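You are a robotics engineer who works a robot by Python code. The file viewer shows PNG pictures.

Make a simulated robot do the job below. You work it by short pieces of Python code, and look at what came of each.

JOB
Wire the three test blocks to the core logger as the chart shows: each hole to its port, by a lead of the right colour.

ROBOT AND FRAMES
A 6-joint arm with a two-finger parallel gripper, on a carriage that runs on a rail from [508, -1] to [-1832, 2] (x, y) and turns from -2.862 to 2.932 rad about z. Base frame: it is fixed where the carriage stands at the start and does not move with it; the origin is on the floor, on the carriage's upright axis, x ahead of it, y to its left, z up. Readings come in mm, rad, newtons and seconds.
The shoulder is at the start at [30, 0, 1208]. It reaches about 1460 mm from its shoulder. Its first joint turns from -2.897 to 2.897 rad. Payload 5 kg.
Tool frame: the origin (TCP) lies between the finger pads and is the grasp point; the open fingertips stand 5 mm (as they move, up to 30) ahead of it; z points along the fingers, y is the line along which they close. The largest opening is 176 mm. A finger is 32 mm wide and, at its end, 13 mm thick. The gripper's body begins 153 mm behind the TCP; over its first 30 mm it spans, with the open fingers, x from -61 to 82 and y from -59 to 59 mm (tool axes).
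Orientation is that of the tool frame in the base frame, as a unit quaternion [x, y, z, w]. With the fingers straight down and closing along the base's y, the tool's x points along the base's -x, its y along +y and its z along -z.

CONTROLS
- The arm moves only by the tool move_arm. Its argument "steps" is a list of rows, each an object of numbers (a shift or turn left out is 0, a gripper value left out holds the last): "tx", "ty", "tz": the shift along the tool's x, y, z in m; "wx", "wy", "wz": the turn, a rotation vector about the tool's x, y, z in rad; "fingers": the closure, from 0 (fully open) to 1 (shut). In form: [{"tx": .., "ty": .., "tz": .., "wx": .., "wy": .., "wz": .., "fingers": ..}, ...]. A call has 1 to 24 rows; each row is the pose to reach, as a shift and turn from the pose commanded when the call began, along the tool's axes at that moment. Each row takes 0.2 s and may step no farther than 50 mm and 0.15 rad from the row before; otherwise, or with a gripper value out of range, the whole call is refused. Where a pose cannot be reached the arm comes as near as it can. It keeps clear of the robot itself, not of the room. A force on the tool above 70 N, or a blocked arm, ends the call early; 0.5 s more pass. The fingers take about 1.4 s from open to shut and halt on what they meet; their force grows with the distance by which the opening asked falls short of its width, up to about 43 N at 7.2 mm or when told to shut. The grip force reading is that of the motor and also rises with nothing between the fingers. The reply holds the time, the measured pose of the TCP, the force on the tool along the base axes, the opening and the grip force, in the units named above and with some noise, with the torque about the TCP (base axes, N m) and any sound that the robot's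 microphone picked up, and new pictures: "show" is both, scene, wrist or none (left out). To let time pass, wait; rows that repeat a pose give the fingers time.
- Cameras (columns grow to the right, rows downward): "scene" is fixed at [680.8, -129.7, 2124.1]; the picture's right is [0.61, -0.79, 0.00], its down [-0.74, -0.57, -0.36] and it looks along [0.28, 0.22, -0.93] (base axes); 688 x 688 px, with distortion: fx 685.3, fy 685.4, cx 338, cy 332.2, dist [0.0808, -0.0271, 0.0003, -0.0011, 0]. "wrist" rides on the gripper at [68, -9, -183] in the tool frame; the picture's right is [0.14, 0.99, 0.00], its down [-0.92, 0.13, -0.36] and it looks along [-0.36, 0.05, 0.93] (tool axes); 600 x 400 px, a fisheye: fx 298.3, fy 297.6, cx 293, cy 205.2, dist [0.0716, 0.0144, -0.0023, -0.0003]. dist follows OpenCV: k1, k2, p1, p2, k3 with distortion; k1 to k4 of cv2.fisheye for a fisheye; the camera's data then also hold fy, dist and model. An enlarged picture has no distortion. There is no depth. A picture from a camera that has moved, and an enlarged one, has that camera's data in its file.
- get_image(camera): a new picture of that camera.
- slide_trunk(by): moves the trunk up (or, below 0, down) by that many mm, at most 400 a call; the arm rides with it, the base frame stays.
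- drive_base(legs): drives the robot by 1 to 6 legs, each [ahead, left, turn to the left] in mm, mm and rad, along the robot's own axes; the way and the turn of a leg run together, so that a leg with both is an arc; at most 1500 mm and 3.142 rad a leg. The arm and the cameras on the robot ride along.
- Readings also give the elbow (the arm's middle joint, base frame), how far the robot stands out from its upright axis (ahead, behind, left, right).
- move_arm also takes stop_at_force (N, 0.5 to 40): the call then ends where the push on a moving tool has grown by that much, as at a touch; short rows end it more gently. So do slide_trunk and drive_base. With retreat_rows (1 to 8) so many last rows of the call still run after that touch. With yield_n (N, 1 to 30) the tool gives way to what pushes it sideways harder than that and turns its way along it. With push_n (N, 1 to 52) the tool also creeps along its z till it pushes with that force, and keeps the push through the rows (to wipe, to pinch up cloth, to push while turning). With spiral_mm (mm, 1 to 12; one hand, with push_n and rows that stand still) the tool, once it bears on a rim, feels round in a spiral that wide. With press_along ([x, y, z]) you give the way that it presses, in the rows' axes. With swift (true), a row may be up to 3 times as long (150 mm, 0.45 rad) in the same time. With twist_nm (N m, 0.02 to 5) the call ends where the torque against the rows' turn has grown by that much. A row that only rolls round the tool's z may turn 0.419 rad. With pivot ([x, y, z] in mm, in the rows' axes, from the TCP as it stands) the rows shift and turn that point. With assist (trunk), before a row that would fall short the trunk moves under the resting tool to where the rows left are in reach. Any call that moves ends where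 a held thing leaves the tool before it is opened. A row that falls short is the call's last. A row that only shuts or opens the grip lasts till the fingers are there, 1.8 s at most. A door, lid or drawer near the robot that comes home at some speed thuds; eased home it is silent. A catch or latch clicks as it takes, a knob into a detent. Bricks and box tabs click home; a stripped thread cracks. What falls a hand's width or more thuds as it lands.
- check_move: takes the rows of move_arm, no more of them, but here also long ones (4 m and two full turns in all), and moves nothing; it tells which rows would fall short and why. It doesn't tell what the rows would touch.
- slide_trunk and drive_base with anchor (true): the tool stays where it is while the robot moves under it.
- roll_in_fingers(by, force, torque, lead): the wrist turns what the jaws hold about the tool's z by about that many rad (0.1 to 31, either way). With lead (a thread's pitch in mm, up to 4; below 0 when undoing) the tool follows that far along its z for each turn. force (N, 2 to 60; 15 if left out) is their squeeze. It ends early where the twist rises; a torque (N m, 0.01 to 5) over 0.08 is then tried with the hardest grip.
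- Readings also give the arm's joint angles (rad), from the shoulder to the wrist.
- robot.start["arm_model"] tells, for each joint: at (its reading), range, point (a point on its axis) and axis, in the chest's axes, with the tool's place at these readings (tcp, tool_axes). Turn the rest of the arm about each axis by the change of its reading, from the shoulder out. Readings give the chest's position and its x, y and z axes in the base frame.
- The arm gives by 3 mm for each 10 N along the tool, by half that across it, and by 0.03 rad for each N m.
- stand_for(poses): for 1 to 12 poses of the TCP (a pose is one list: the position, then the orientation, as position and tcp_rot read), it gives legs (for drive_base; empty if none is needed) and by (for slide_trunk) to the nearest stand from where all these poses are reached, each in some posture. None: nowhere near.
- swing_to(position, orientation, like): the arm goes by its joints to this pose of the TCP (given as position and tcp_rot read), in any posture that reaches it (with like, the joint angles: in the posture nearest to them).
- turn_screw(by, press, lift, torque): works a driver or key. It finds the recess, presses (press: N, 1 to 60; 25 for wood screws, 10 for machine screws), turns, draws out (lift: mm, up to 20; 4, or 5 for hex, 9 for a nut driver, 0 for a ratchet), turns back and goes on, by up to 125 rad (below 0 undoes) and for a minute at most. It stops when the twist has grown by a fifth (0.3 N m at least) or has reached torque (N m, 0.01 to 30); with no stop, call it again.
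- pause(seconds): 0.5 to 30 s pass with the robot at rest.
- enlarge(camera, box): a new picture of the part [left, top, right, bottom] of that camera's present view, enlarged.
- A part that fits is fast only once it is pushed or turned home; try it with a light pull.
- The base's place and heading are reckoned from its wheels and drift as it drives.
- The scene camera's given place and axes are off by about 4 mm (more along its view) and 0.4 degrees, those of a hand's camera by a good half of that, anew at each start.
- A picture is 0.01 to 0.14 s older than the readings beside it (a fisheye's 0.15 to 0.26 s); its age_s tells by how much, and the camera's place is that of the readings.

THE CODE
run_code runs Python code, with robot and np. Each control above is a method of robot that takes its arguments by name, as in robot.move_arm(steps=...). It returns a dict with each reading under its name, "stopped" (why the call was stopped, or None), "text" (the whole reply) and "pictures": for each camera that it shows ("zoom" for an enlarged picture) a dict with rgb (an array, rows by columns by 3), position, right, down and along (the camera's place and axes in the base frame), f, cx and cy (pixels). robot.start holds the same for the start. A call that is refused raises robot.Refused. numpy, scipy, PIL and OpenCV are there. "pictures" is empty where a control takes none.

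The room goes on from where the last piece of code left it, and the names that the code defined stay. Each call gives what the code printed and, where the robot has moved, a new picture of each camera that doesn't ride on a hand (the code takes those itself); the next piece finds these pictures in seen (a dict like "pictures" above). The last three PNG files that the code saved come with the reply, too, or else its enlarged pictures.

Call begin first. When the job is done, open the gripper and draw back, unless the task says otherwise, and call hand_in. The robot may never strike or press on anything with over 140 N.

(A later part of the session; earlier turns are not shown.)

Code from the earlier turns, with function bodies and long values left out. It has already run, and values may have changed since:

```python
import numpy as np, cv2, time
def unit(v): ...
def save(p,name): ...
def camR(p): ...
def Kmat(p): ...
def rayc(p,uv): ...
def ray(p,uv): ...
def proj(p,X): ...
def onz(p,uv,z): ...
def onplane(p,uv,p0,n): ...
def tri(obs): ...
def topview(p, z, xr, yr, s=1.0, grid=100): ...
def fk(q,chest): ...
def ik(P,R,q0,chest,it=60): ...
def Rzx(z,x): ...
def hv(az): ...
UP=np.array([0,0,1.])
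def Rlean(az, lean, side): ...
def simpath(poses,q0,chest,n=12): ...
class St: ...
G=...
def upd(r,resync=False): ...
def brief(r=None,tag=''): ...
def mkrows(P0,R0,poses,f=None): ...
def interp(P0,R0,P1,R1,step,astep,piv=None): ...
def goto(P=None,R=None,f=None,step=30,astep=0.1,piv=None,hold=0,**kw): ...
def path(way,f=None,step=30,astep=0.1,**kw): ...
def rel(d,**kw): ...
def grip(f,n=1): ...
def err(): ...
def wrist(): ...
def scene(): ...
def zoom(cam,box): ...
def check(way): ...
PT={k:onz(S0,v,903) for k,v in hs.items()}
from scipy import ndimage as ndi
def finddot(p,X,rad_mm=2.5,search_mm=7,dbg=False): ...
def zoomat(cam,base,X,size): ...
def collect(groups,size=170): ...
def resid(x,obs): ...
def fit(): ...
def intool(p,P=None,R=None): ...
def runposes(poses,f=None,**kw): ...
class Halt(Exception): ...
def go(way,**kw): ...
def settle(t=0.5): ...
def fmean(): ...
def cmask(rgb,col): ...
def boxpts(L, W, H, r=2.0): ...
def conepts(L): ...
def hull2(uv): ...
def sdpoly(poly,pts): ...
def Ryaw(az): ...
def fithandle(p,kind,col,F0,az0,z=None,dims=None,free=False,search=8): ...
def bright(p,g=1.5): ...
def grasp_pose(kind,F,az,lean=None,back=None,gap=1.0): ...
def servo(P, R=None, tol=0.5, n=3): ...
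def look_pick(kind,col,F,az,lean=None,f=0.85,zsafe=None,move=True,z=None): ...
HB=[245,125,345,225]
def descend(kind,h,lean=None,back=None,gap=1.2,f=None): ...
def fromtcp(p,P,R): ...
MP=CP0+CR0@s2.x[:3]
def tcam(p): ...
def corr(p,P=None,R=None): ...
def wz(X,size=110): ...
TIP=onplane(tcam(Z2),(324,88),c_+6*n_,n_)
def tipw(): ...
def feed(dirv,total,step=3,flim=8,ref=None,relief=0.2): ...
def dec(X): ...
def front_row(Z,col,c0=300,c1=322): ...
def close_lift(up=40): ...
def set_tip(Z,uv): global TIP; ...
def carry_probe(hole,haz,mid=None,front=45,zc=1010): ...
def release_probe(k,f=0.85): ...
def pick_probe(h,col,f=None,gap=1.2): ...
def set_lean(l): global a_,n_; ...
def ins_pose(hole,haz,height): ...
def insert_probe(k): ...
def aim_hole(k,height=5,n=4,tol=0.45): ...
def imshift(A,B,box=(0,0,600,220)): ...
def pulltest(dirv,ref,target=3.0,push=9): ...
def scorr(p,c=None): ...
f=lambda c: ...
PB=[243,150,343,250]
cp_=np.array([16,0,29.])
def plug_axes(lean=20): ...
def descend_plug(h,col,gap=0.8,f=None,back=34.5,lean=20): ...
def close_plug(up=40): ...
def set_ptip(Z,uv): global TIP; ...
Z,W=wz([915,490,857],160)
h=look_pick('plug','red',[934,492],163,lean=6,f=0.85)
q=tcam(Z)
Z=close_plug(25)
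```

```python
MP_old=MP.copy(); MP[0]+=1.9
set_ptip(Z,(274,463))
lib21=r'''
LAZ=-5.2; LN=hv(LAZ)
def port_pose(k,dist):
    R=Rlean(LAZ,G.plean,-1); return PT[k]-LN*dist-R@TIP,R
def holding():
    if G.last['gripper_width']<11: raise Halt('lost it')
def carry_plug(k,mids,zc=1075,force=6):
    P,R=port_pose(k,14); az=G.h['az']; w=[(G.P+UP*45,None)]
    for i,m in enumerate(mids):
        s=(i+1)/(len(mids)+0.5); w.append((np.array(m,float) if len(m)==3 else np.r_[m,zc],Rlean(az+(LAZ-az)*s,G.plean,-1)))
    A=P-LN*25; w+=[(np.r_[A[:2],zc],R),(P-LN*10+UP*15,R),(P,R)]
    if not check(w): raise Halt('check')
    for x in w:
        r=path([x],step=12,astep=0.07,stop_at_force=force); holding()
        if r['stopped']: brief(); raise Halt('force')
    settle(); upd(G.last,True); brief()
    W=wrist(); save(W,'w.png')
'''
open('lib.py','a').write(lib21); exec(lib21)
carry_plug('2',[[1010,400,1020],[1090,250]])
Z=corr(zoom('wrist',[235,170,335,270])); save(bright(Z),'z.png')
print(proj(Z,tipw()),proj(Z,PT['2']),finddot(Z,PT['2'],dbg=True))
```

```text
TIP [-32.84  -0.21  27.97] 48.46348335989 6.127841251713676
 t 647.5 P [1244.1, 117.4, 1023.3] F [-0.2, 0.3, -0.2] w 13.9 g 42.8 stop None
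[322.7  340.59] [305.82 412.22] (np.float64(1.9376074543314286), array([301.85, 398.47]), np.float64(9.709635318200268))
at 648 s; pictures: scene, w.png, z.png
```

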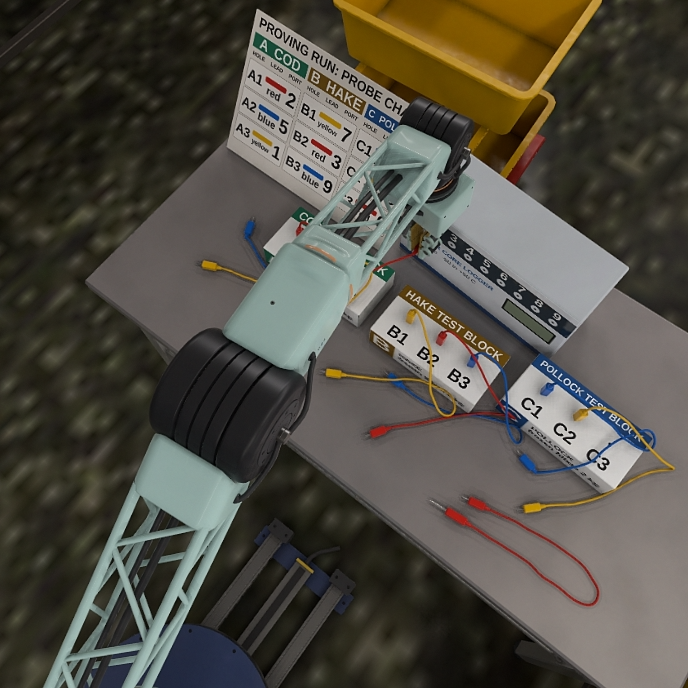

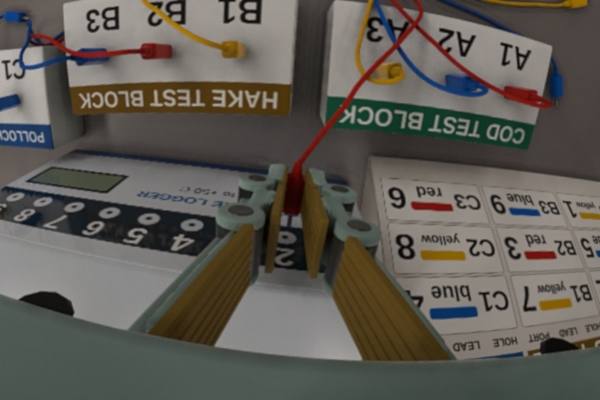

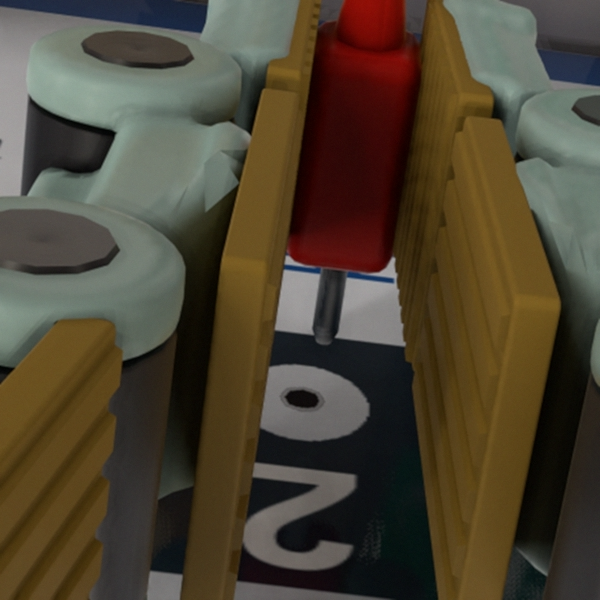

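```python
PB2=[235,170,335,270]
d=finddot(Z,PT['2']); H=onplane(Z,d,PT['2'],LN); print(H,tipw())
e=H-UP*5.5-LN*8-tipw(); goto(G.P+e,hold=1); brief()
r=goto(G.P+LN*16,step=0.7,stop_at_force=2.5); brief(); settle(); print(fmean(),tipw(),(tipw()-PT['2'])@LN)
Z=corr(zoom('wrist',PB2)); save(bright(Z),'z.png'); print(proj(Z,tipw()),finddot(Z,PT['2'],dbg=True))
```

```text
[1289.24  111.47  998.03] [1279.41  113.96  998.75]
 t 648.3 P [1245.7, 115.3, 1017.4] F [-0.8, 0.6, -0.6] w 13.9 g 42.7 stop None
   >> ["stopped in row 13: the force on the tool changed by as much as was asked; the commanded pose now lies on the row's line, as far along as the tool got"]
STOPPED: stopped in row 13: the force on the tool changed by as much as was asked; the commanded pose now lies on the row's line, as far along as the tool got
 t 651.4 P [1252.8, 115.7, 1018.4] F [0.0, 0.4, 1.9] w 13.9 g 42.5 stop stopped in row 13: the force on the tool changed by as much as was asked; the commanded pose now lies on the row's line, as far along as the tool got
[-0.04 -0.01 -0.36] [1289.06  111.86  991.78] -0.2183220825478488
[322.7  340.59] None
at 652 s; pictures: scene, z.png
```

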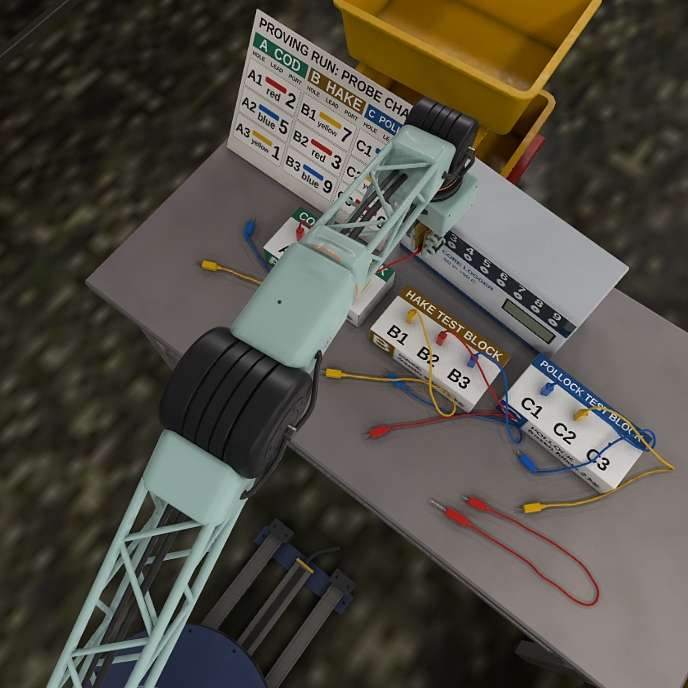

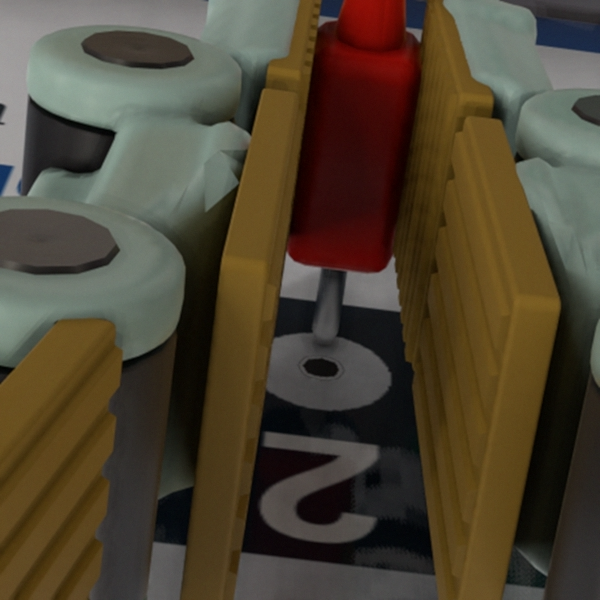

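```python
lib22=r'''
PB2=[235,170,335,270]
def findport(Z,X,search=7):
    g=Z['rgb'].astype(np.float32).mean(2); uv=proj(Z,X)
    e1=np.cross(UP,LN); th=np.linspace(0,2*np.pi,40,endpoint=False)
    def ell(r): return proj(Z,X+r*(np.outer(np.cos(th),e1)+np.outer(np.sin(th),UP)))-uv
    S=40; T=np.zeros((2*S+1,2*S+1),np.float32); T2=T.copy(); T3=T.copy()
    for t,r in((T,1.8),(T2,3.0),(T3,4.6)): cv2.fillPoly(t,[np.round((ell(r)+S)*8).astype(np.int32)],1,cv2.LINE_8,3)
    ring=T3-T2; mi=cv2.filter2D(g,-1,T/T.sum()); mo=cv2.filter2D(g,-1,ring/ring.sum())
    sc=(mo-mi)/(mo+20); s=Z['f']/np.linalg.norm(X-Z['position'])
    ys,xs=np.mgrid[:g.shape[0],:g.shape[1]]; ok=np.hypot(xs-uv[0],ys-uv[1])<search*s
    sc=cv2.GaussianBlur(sc,(0,0),1.5); sc[~ok]=-1; y,x=np.unravel_index(np.argmax(sc),sc.shape)
    w=np.clip(sc-sc[y,x]*0.9,0,None)*(np.hypot(xs-x,ys-y)<10); cy,cx=ndi.center_of_mass(w)
    return np.array([cx,cy]),sc[y,x]
def aim_port(k,dist=3,n=4,tol=0.6):
    for i in range(n):
        settle(); Z=corr(zoom('wrist',PB2)); d,sc=findport(Z,PT[k])
        im=bright(Z,1.4); u=proj(Z,tipw()); cv2.circle(im,(int(round(u[0])),int(round(u[1]))),4,(255,0,255),1); cv2.circle(im,(int(round(d[0])),int(round(d[1]))),3,(0,255,0),1); save(im,'z.png')
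        if sc<0.3: raise Halt('port not seen %.2f'%sc)
        H=onplane(Z,d,PT[k],LN); e=H-LN*dist-tipw(); ea=e@LN; el=e-LN*ea; G.H=H
        print(' aim',k,H,'sc %.2f'%sc,'ax %.1f'%ea,'lat',el)
        if (np.linalg.norm(el)<tol and abs(ea)<1.5) or i==n-1: break
        goto(G.P+e*0.85,hold=1)
    return e
'''
open('lib.py','a').write(lib22); exec(lib22)
d,sc=findport(Z,PT['2']); H=onplane(Z,d,tipw(),LN); print(d,sc,H)
for k in '123456789': PT[k][2]=H[2]
goto(G.P-LN*4); goto(G.P+(H-tipw())*[0,0,1],hold=1)
aim_port('2',dist=4)
G.ref=G.H.copy()
r=feed(LN,10,step=2,flim=4,ref=G.ref,relief=0.15)
Z=corr(zoom('wrist',PB2)); save(bright(Z),'z2.png')
```

```text
[320.75 367.15] 0.56678456 [1289.05  111.81  998.51]
 aim 2 [1289.27  111.76  998.36] sc 0.64 ax 0.5 lat [ 0.02  0.2  -1.02]
 aim 2 [1289.2   111.    998.73] sc 0.64 ax 0.2 lat [0.02 0.22 0.45]
  depth -1.9 off [0.06 0.65 0.38] F [-0.07  0.   -0.04]
  depth -1.1 off [0.08 0.88 2.32] F [-0.19  0.2  -0.37]
  depth 1.2 off [ 0.1   1.12 -0.21] F [-0.8  -1.43  0.09]
  depth 3.4 off [-0.12 -1.33  0.25] F [-2.48 -1.51  0.05]
  depth 6.7 off [0.05 0.52 0.58] F [-2.05 -0.26 -0.44]
at 661 s; pictures: scene, z.png, z2.png
```

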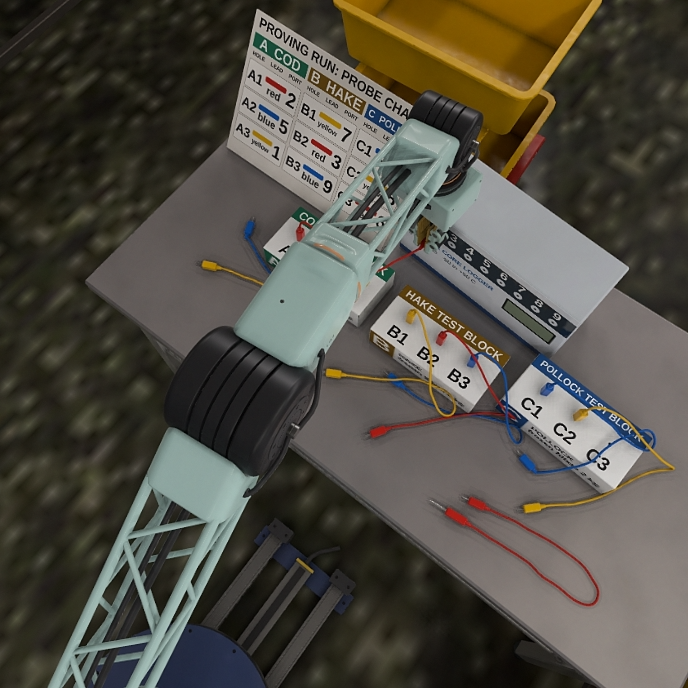

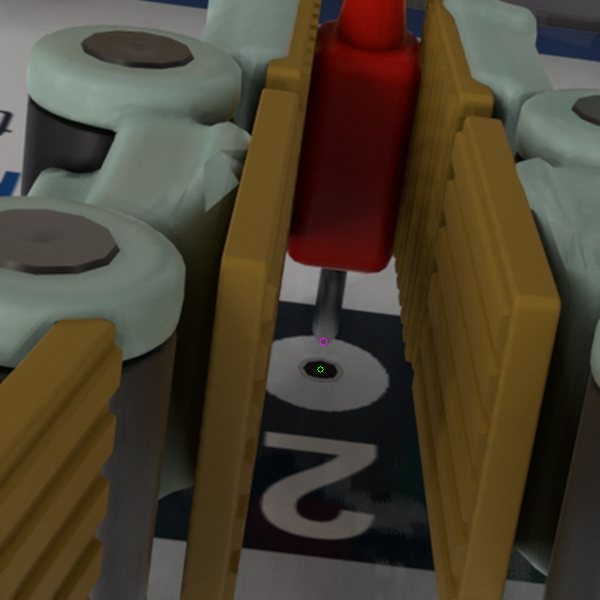

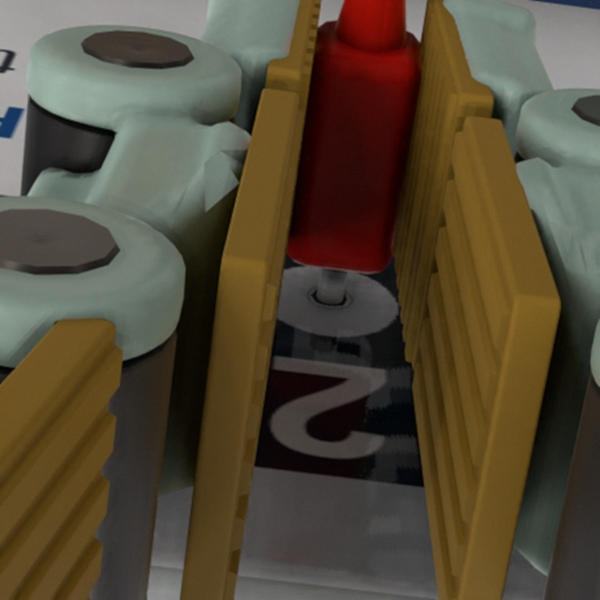

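```python
r=feed(LN,14,step=1.2,flim=12,ref=G.ref,relief=0.15)
Z=corr(zoom('wrist',PB2)); save(bright(Z),'z2.png')
```

```text
depth 5.4 off [0.05 0.51 0.98] F [-2.66  0.32 -0.44]
  depth 7.8 off [0.18 2.   0.51] F [-3.93  0.05 -0.04]
  depth 8.4 off [0.18 1.97 0.58] F [-5.1   1.41  1.51]
  depth 8.3 off [0.05 0.54 0.24] F [-6.14  0.65 -0.23]
  depth 9.1 off [0.24 2.61 0.17] F [-8.77  0.21 -1.11]
  depth 10.9 off [0.11 1.24 0.25] F [-6.91 -0.58 -1.48]
   >> ['heard: snap']
  depth 12.2 off [0.08 0.93 0.31] F [-6.88  0.32  0.64]
  depth 12.7 off [0.05 0.57 0.31] F [-7.07  0.32  1.34]
  depth 12.9 off [0.06 0.63 0.24] F [-10.81   1.76   1.83]
  depth 12.9 off [0.05 0.5  0.2 ] F [-14.16   0.83   0.54]
at 671 s; pictures: scene, z2.png
```

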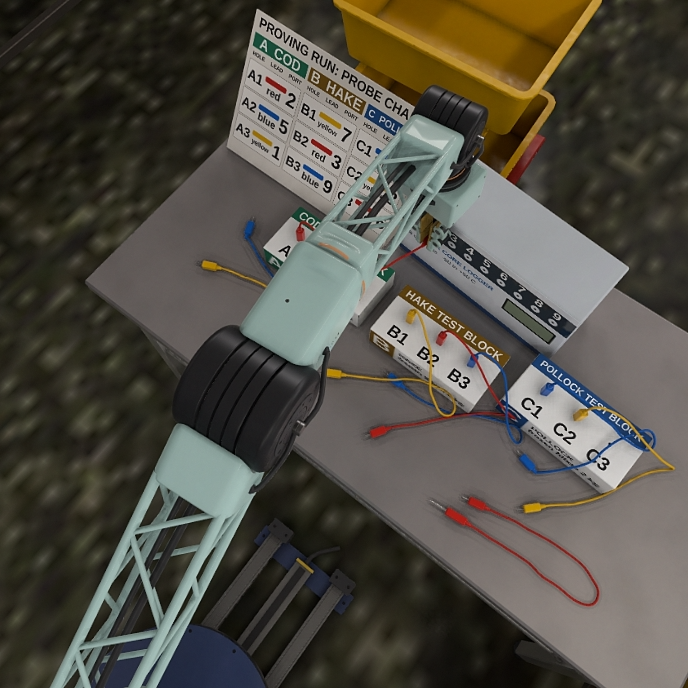

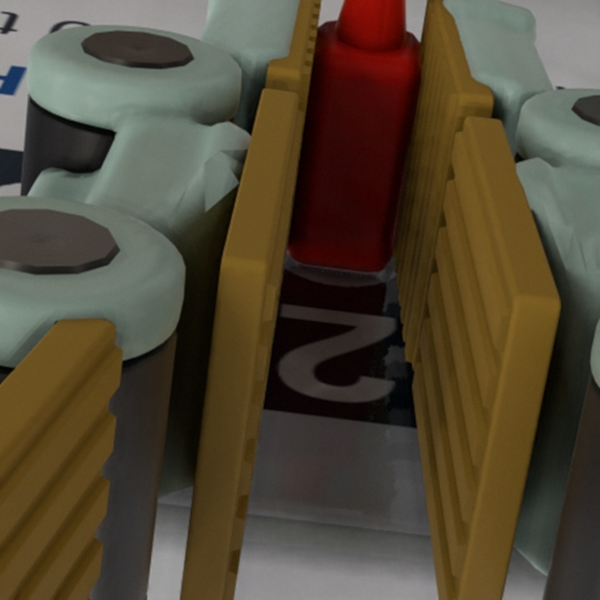

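```python
lib23=r'''
def pulltest(dirv,ref,target=3.0,push=9,box=None,reg=(0,0,600,220)):
    box=box or HB
    dirv=unit(dirv); settle(); A=zoom('wrist',box); d0=(tipw()-ref)@dirv
    for i in range(9):
        Fa=fmean()@dirv
        if Fa>target*0.75: break
        if d0-(tipw()-ref)@dirv>3.2: print('  pull: it comes out!'); return False
        goto(G.P-dirv*np.clip((target-Fa)*0.2,0.4,2.0),hold=3)
    B=zoom('wrist',box)
    print('  pull depth %.1f->%.1f'%(d0,(tipw()-ref)@dirv),'F',fmean(),'picture shift px',imshift(A,B,reg))
    for i in range(6):
        Fa=-fmean()@dirv
        if Fa>push*0.8: break
        goto(G.P+dirv*np.clip((push-Fa)*0.25,0.6,3.0),hold=3)
    B=zoom('wrist',box); print('  pushed',fmean(),imshift(A,B,reg))
    goto(G.P+dirv*(fmean()@dirv+1.5)*0.3,hold=3); print('  rest depth %.1f'%((tipw()-ref)@dirv),'F',fmean())
    return True
def release_plug(k,f=0.87):
    if not pulltest(LN,G.ref,box=PB2,reg=(258,262,425,470)): raise Halt('pull')
    grip(f,2); brief()
    r=path([(G.P-LN*4+UP*5,None),(G.P-LN*10+UP*70,None)],step=8,stop_at_force=5)
    if r['stopped']: raise Halt('force')
    settle(); upd(G.last,True)
    go([(G.P-LN*35+UP*25,None)]); settle()
    Z,W=wz(PT[k]-LN*15,130); save(bright(Z,1.2),'z2.png'); save(W,'w.png')
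'''
open('lib.py','a').write(lib23); exec(lib23)
release_plug('2')
go([([1000,480,1130],Rlean(100,6,-1))])
```

```text
pull depth 12.9->13.0 F [ 2.46  1.31 -0.47] picture shift px (0, 3, 0.9)
  pushed [-7.87  1.48 -0.15] (0, 1, 0.98)
  rest depth 12.9 F [-2.35  2.09 -1.12]
 t 679.2 P [1267.8, 113.4, 1023.0] F [-0.2, -0.3, 0.2] w 22.8 g 0.0 stop None
at 688 s; pictures: scene, z2.png, w.png
```

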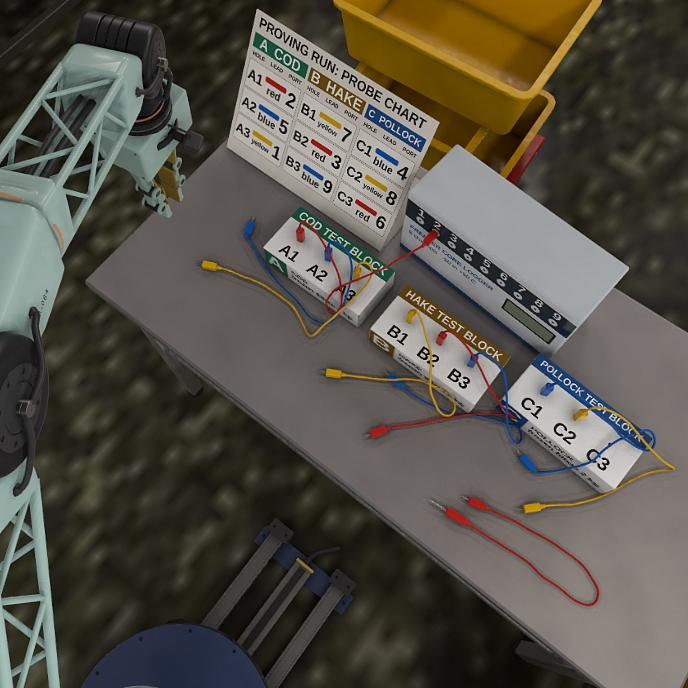

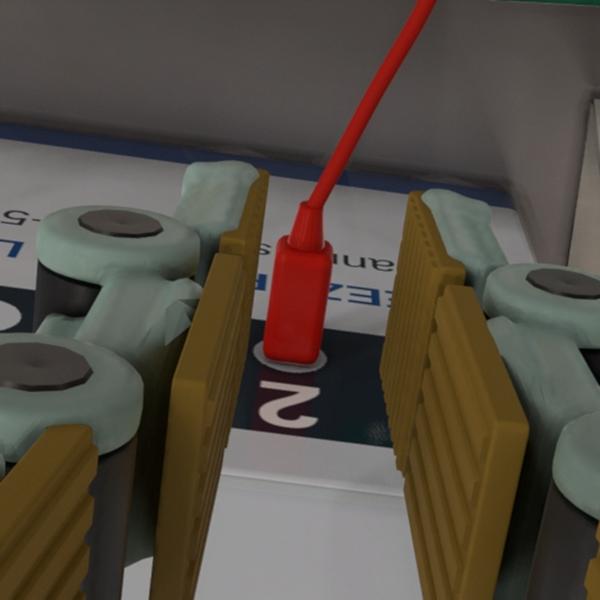

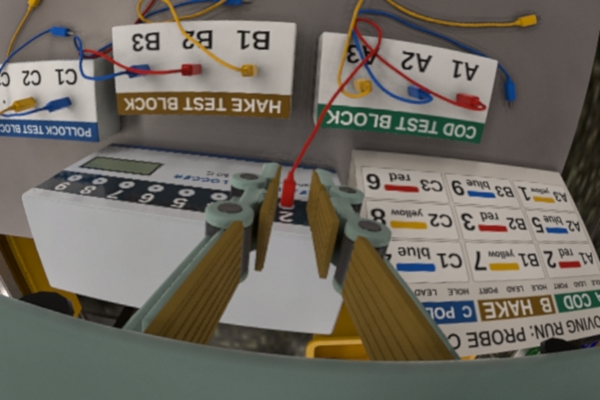

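```python
lib24=r'''
def pick_plug(h,col,f=None,want=35.3):
    Z,bk=descend_plug(h,col,gap=0.8,back=33.5,lean=6,f=f)
    if bk is None or abs(bk-want)>7: raise Halt('odd')
    if abs(bk-want)>0.8: goto(G.P+hv(h['az'])*(bk-want),hold=1)
    r=goto(G.P-UP*5,step=0.7,stop_at_force=3); settle()
    print('touch z',G.Pm[2])
    if G.Pm[2]>883: save(bright(zoom('wrist',PB)),'z.png'); raise Halt('high touch')
    goto(G.P+UP*0.3,hold=1)
    Z=close_plug(25); holding()
    a,n=plug_axes(6); m=cmask(Z['rgb'],col)[:,286:300].all(1); run=np.convolve(m,np.ones(60),'valid')>=59
    fr=np.nonzero(run)[0].max()+59; print('front row',fr,'(first good one: 392)')
    return Z
'''
open('lib.py','a').write(lib24); exec(lib24)
h=look_pick('plug','yellow',[1010,483],112,lean=6,f=0.85,zsafe=1000)
Z=pick_plug(h,'yellow')
```

```text
fit [1012.15  478.85  856.5 ] 114.3 fill 0.986
at grasp, residual [-0.95  0.66  0.81] F [0.4, 1.0, 1.0]
front row 385 back 34.2
   >> ["stopped in row 3: the force on the tool changed by as much as was asked; the commanded pose now lies on the row's line, as far along as the tool got"]
STOPPED: stopped in row 3: the force on the tool changed by as much as was asked; the commanded pose now lies on the row's line, as far along as the tool got
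touch z 880.2
closed t 701.0 P [1021.6, 459.1, 880.1] F [-0.9, -0.3, 0.3] w 14.1 g 42.3 stop None
lifted t 702.1 P [1020.5, 458.5, 905.8] F [0.1, -0.7, -0.7] w 14.1 g 42.1 stop None
front row 394 (first good one: 392)
at 703 s; pictures: scene, w.png, z.png
```

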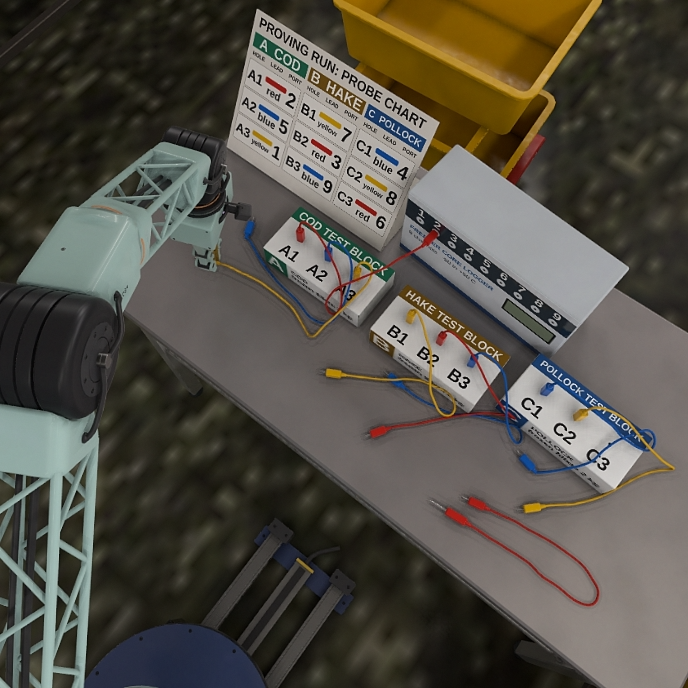

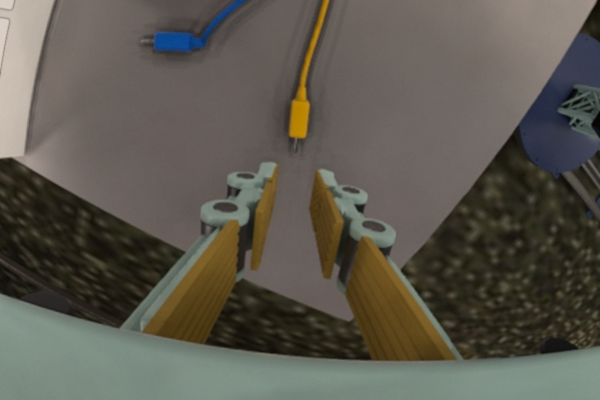

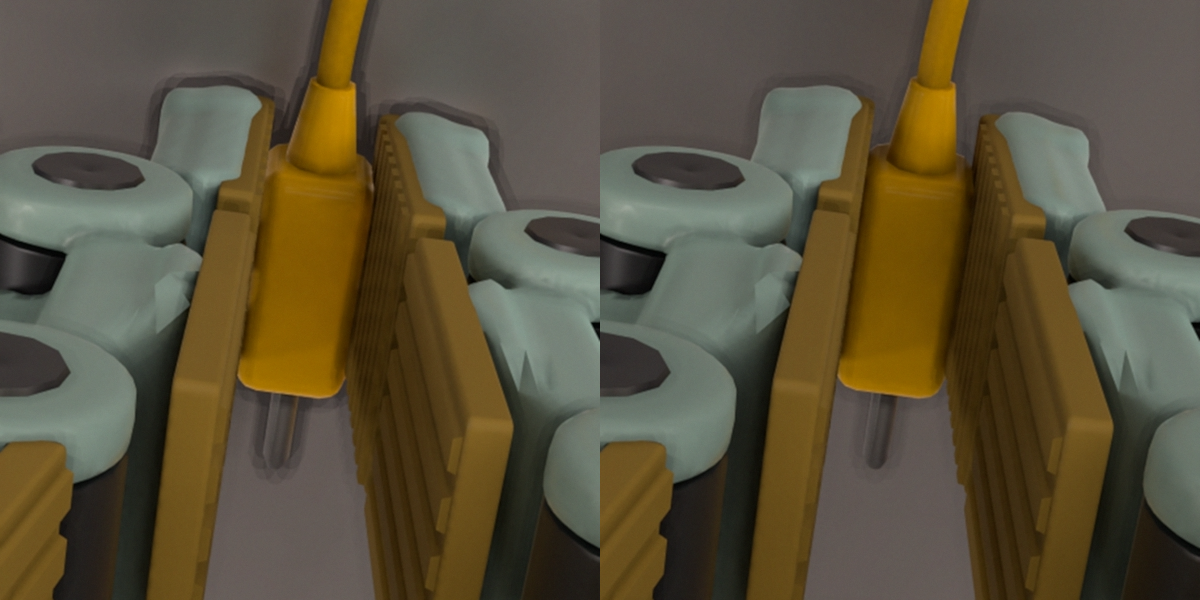

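```python
lib25=r'''
def set_ptip(Z,uv,hh=6.2):
    global TIP
    a,n=plug_axes(G.plean)
    TIP=onplane(tcam(Z),uv,cp_+hh*n,n); print('TIP',TIP,(TIP-cp_)@a,hh); return TIP
def insert_plug(k):
    aim_port(k,dist=4); G.ref=G.H.copy()
    r=feed(LN,10,step=2,flim=4.5,ref=G.ref,relief=0.15)
    d=(tipw()-G.ref)@LN
    if d<3.5:
        save(bright(zoom('wrist',PB2)),'z2.png'); raise Halt('not in')
    r=feed(LN,18,step=1.3,flim=12,ref=G.ref,relief=0.15)
    save(bright(zoom('wrist',PB2)),'z2.png')
'''
open('lib.py','a').write(lib25); exec(lib25)
set_ptip(Z,(274,466))
PT['1']=PT['2']+np.cross(UP,LN)*38
carry_plug('1',[[1020,380,1020],[1080,270]],zc=1090)
aim_port('1',n=1)
```

```text
TIP [-33.26  -0.15  27.94] 48.88411390931874 6.2
 t 727.7 P [1243.0, 154.9, 1023.6] F [-0.7, 0.1, -0.4] w 14.1 g 42.3 stop None
 aim 1 [1292.75  150.01  997.24] sc 0.74 ax 11.0 lat [-0.03 -0.32 -2.03]
at 728 s; pictures: scene, w.png, z.png
```

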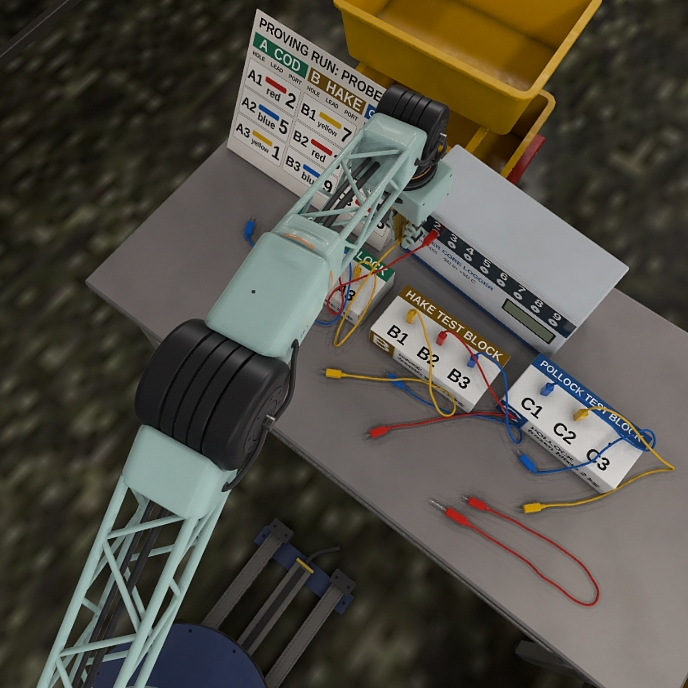

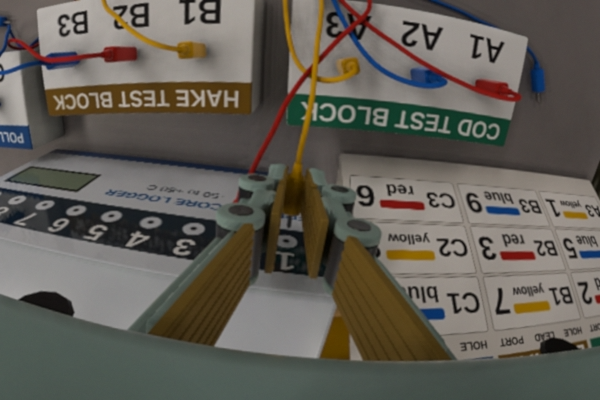

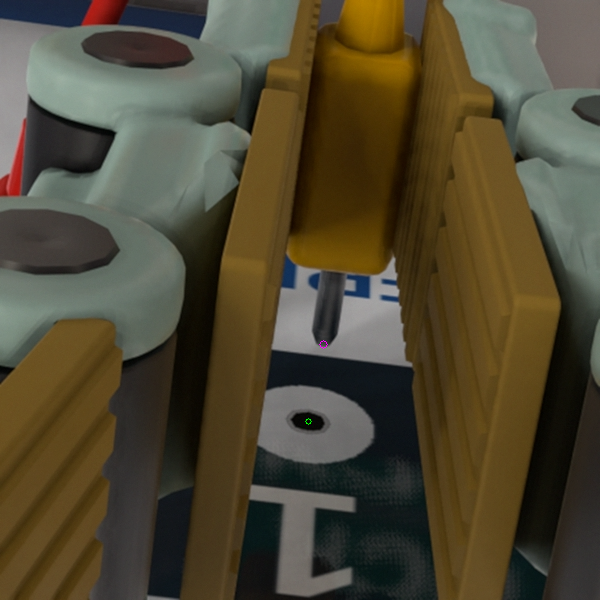

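```python
src=lib22[lib22.index('def aim_port'):].replace("H=onplane(Z,d,PT[k],LN); e=","H=onplane(Z,d,PT[k],LN); zv=H[2]; H[2]=0.6*998.8+0.4*zv; e=").replace("'sc %.2f'%sc,","'zv %.1f sc %.2f'%(zv,sc),")
open('lib.py','a').write('\n'+src); exec(src)
insert_plug('1')
```

```text
aim 1 [1292.75  150.01  998.18] zv 997.3 sc 0.73 ax 10.0 lat [-0.03 -0.31 -1.08]
 aim 1 [1292.71  149.65  998.36] zv 997.7 sc 0.65 ax 0.1 lat [0.03 0.32 0.49]
  depth -1.9 off [-0.06 -0.68 -0.89] F [ 0.07 -0.21  0.05]
  depth -0.3 off [-0.09 -0.98 -0.19] F [-0.16  0.26 -0.3 ]
   >> ["stopped in row 5: the force on the tool changed by as much as was asked; the commanded pose now lies on the row's line, as far along as the tool got"]
STOPPED: stopped in row 5: the force on the tool changed by as much as was asked; the commanded pose now lies on the row's line, as far along as the tool got
  depth 0.9 off [0.06 0.67 0.51] F [-0.84  0.14  0.8 ]
Traceback (most recent call last):
  File "code75", line 4, in <module>
    insert_plug('1')
    ~~~~~~~~~~~^^^^^
Halt: not in
at 734 s; pictures: scene, z.png, z2.png
```

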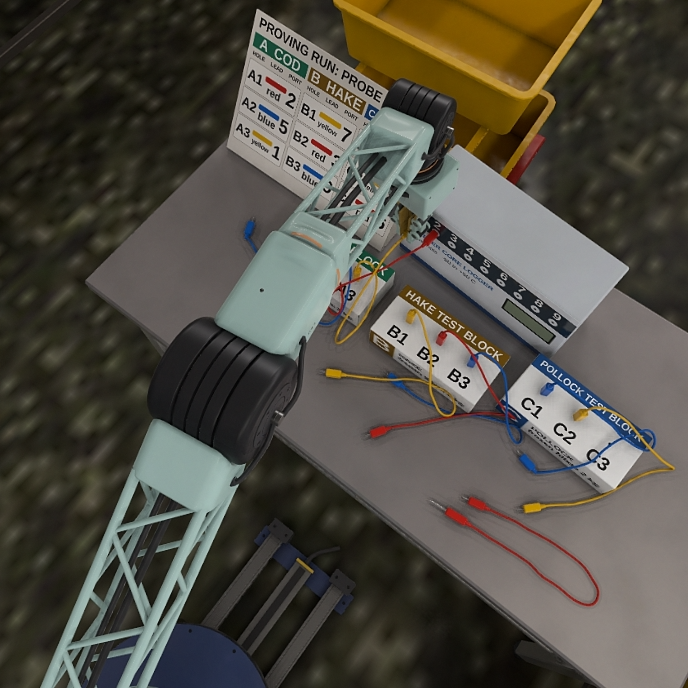

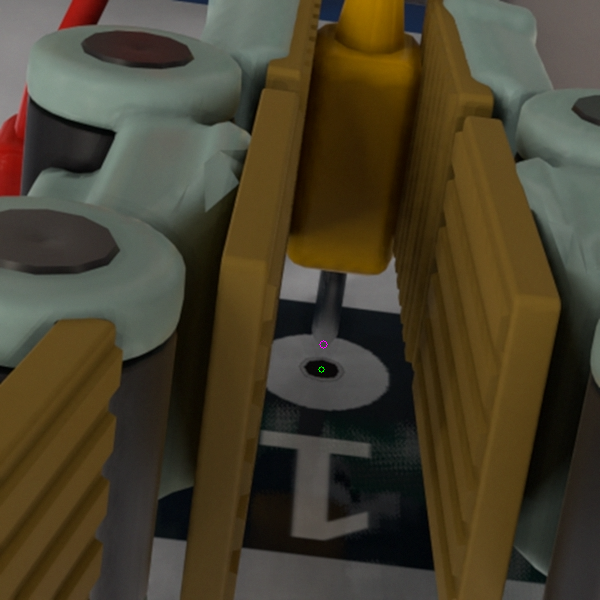

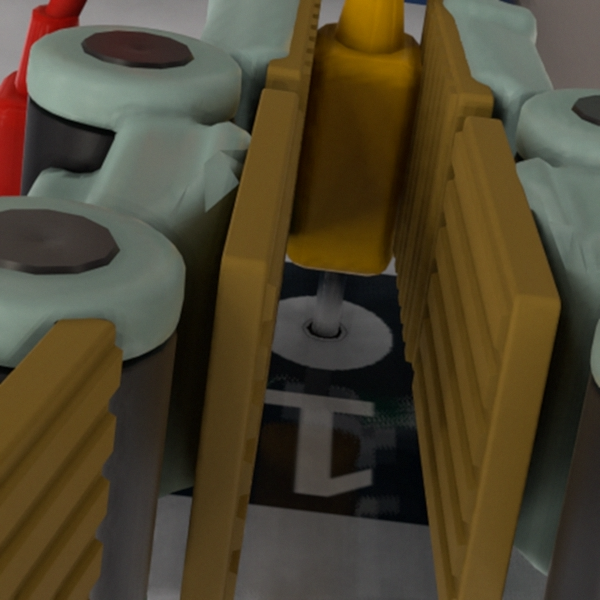

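```python
r=feed(LN,6,step=1.5,flim=8,ref=G.ref,relief=0.15)
if (tipw()-G.ref)@LN>3.5: r=feed(LN,18,step=1.3,flim=12,ref=G.ref,relief=0.15)
save(bright(zoom('wrist',PB2)),'z2.png')
```

```text
depth 1.6 off [-0.12 -1.36  0.84] F [-1.74 -0.63  0.12]
  depth 2.0 off [-0.12 -1.36  0.91] F [-2.49 -1.19 -0.5 ]
  depth 5.1 off [0.   0.02 0.61] F [-2.12 -1.53 -0.96]
  depth 7.1 off [-0.   -0.02  0.97] F [-2.75 -0.31 -0.85]
  depth 6.5 off [ 0.05  0.53 -0.06] F [-4.7   1.18  1.13]
  depth 8.7 off [-0.01 -0.16  0.64] F [-6.5   0.72  1.48]
  depth 9.0 off [-0.02 -0.26  0.47] F [-8.57 -0.1   2.3 ]
  depth 10.8 off [0.07 0.81 1.54] F [-8.65 -0.02  2.3 ]
   >> ['heard: snap']
  depth 11.7 off [0.03 0.29 0.87] F [-6.92  0.22  0.6 ]
  depth 12.1 off [-0.11 -1.16  0.16] F [-7.09  0.13  0.36]
  depth 12.1 off [-0.1  -1.13  0.1 ] F [-9.76  0.58  0.61]
  depth 12.1 off [-0.11 -1.2   0.05] F [-14.33   0.44  -0.28]
at 747 s; pictures: scene, z2.png
```

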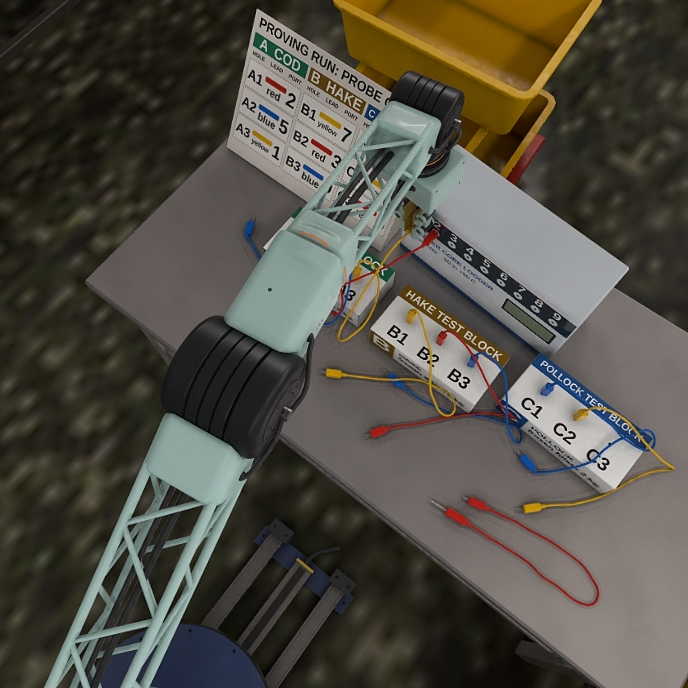

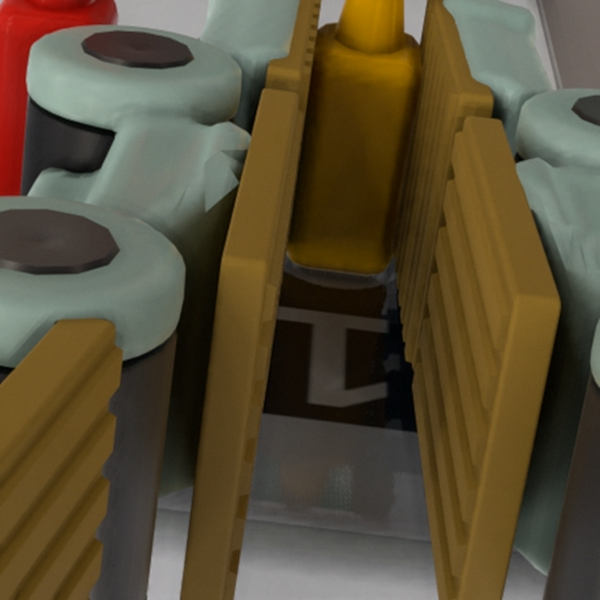

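```python
release_plug('1',f=0.88)
go([([1160,200,1130],None),([1140,455,1100],Rlean(20,6,-1))])
h=look_pick('plug','blue',[1152,460],20,lean=6,f=0.85,zsafe=1000)
```

```text
pull depth 12.1->12.1 F [5.25 0.61 0.21] picture shift px (0, 4, 0.89)
  pushed [-8.95  1.    0.62] (0, 1, 0.97)
  rest depth 12.1 F [-4.29  0.82 -0.21]
 t 755.3 P [1270.9, 152.8, 1023.6] F [-0.2, 0.2, -0.5] w 20.7 g 0.0 stop None
fit [1148.24  462.21  856.5 ] 22.2 fill 0.957
at 766 s; pictures: scene, z2.png, z.png, w.png
```

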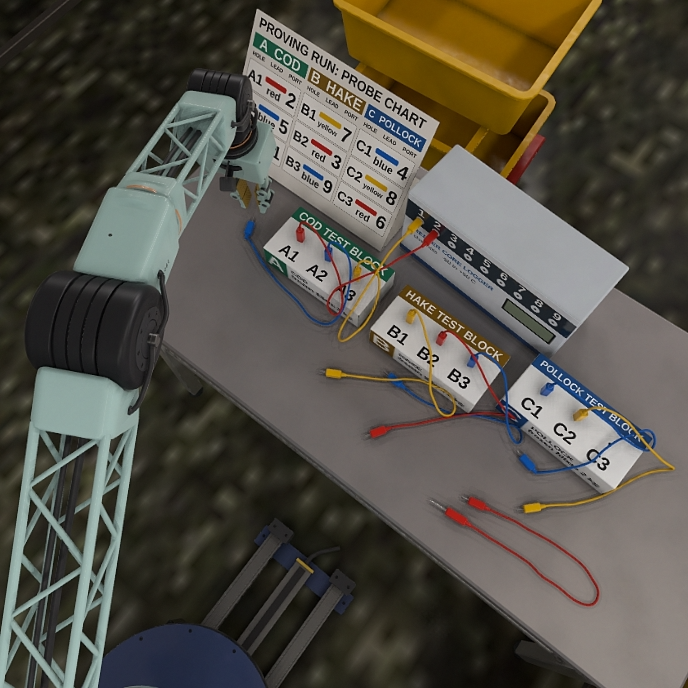

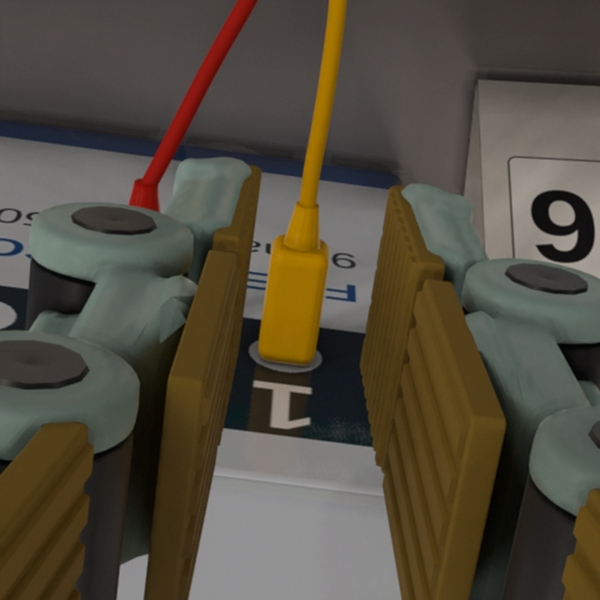

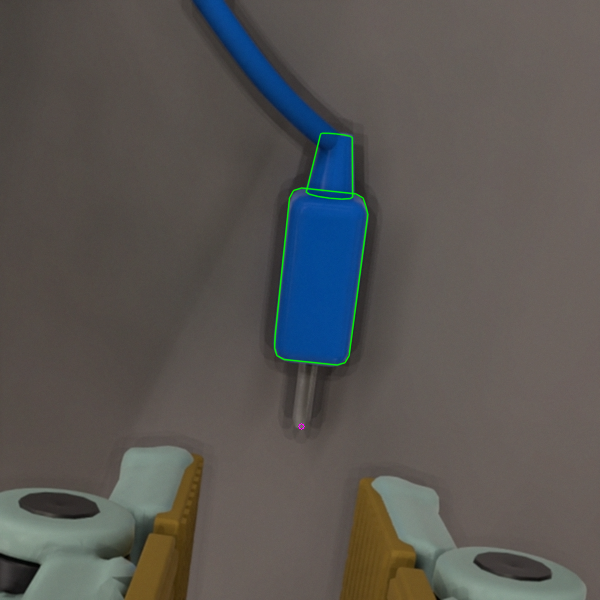

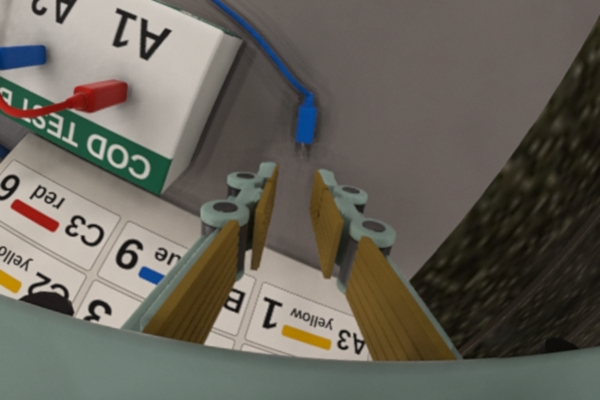

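```python
Z=pick_plug(h,'blue')
```

```text
at grasp, residual [-0.76 -0.37  1.11] F [0.5, 0.0, 0.0]
front row 390 back 35.0
   >> ["stopped in row 3: the force on the tool changed by as much as was asked; the commanded pose now lies on the row's line, as far along as the tool got"]
STOPPED: stopped in row 3: the force on the tool changed by as much as was asked; the commanded pose now lies on the row's line, as far along as the tool got
touch z 880.7
closed t 775.3 P [1130.8, 453.8, 880.7] F [0.4, -0.4, -0.2] w 14.0 g 42.2 stop None
lifted t 776.4 P [1129.4, 452.8, 904.2] F [0.7, 0.1, -0.6] w 14.0 g 42.5 stop None
front row 384 (first good one: 392)
at 777 s; pictures: scene, z.png
```

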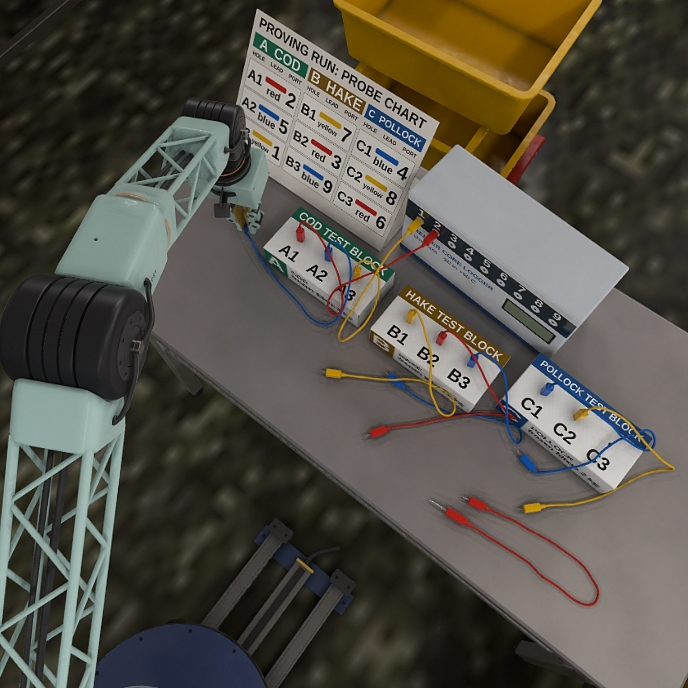

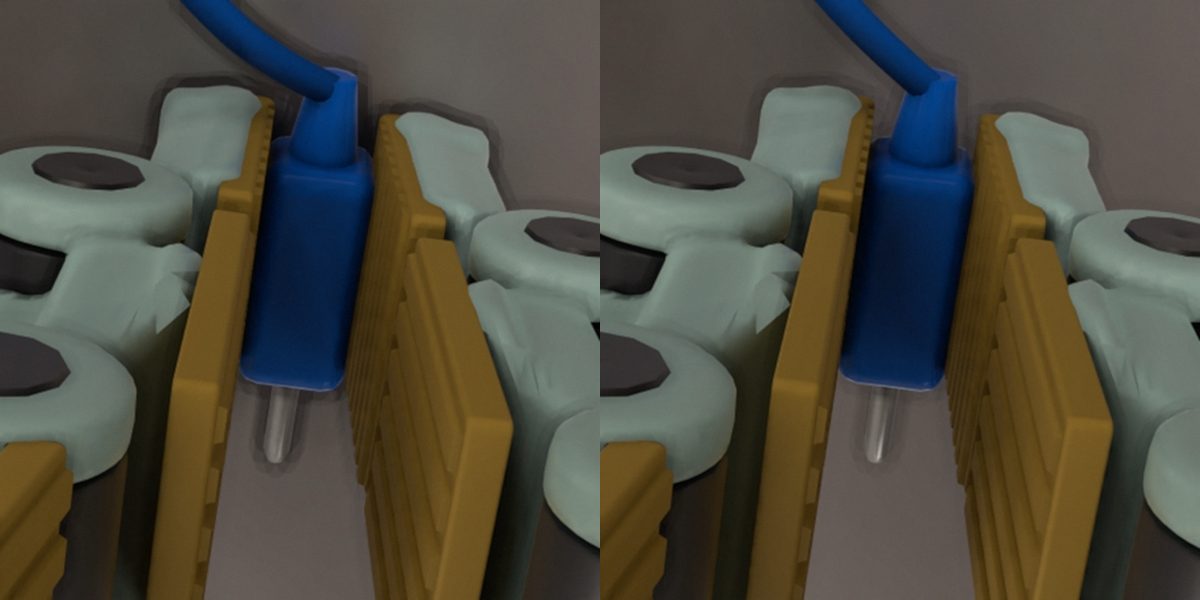

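```python
set_ptip(Z,(274,460))
def moves(w,force=6):
    if not check(w): raise Halt('check')
    for x in w:
        r=path([x],step=12,astep=0.07,stop_at_force=force); holding()
        if r['stopped']: brief(); raise Halt('force')
moves([([1090,465,960],None),([950,370,1000],Rlean(20,6,-1)),([940,190,1060],Rlean(5,6,-1))])
settle(); W=wrist(); save(W,'w.png')
```

```text
TIP [-32.34  -0.27  27.85] 47.95559360288238 6.2
at 796 s; pictures: scene, w.png
```

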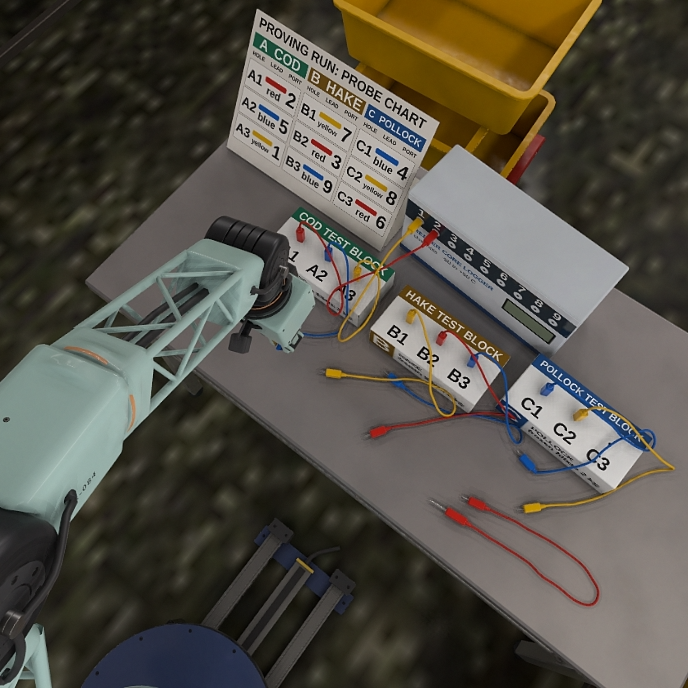

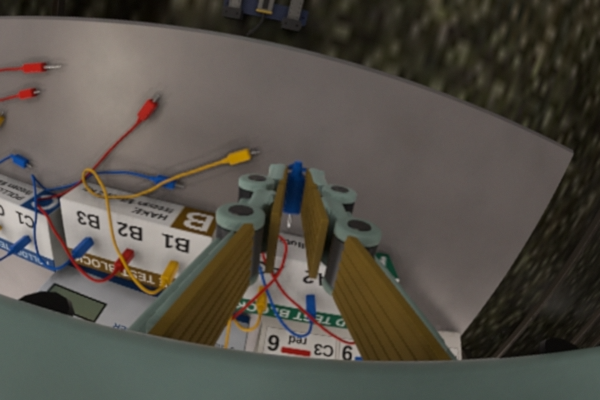

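```python
G.h['az']=0
for i in range(1,10): PT[str(i)]=np.array([1289.0,111.5,998.8])-np.cross(UP,LN)*38*(i-2)
def carry_plug2(k,w,zc=1085):
    P,R=port_pose(k,14); A=P-LN*22
    moves([(np.array(a,float),R if b is None else b) for a,b in w]+[(np.r_[A[:2],zc],R),(P-LN*8+UP*15,R),(P,R)])
    settle(); upd(G.last,True); brief(); W=wrist(); save(W,'w.png')
carry_plug2('5',[([1000,70,1075],None),([1130,25,1085],None)])
aim_port('5',n=1)
```

```text
t 815.7 P [1229.9, 2.9, 1023.9] F [-0.5, 0.4, -0.5] w 14.0 g 43.2 stop None
 aim 5 [1278.68   -1.88  998.78] zv 998.8 sc 0.71 ax 11.2 lat [-0.02 -0.22 -0.74]
at 816 s; pictures: scene, w.png, z.png
```

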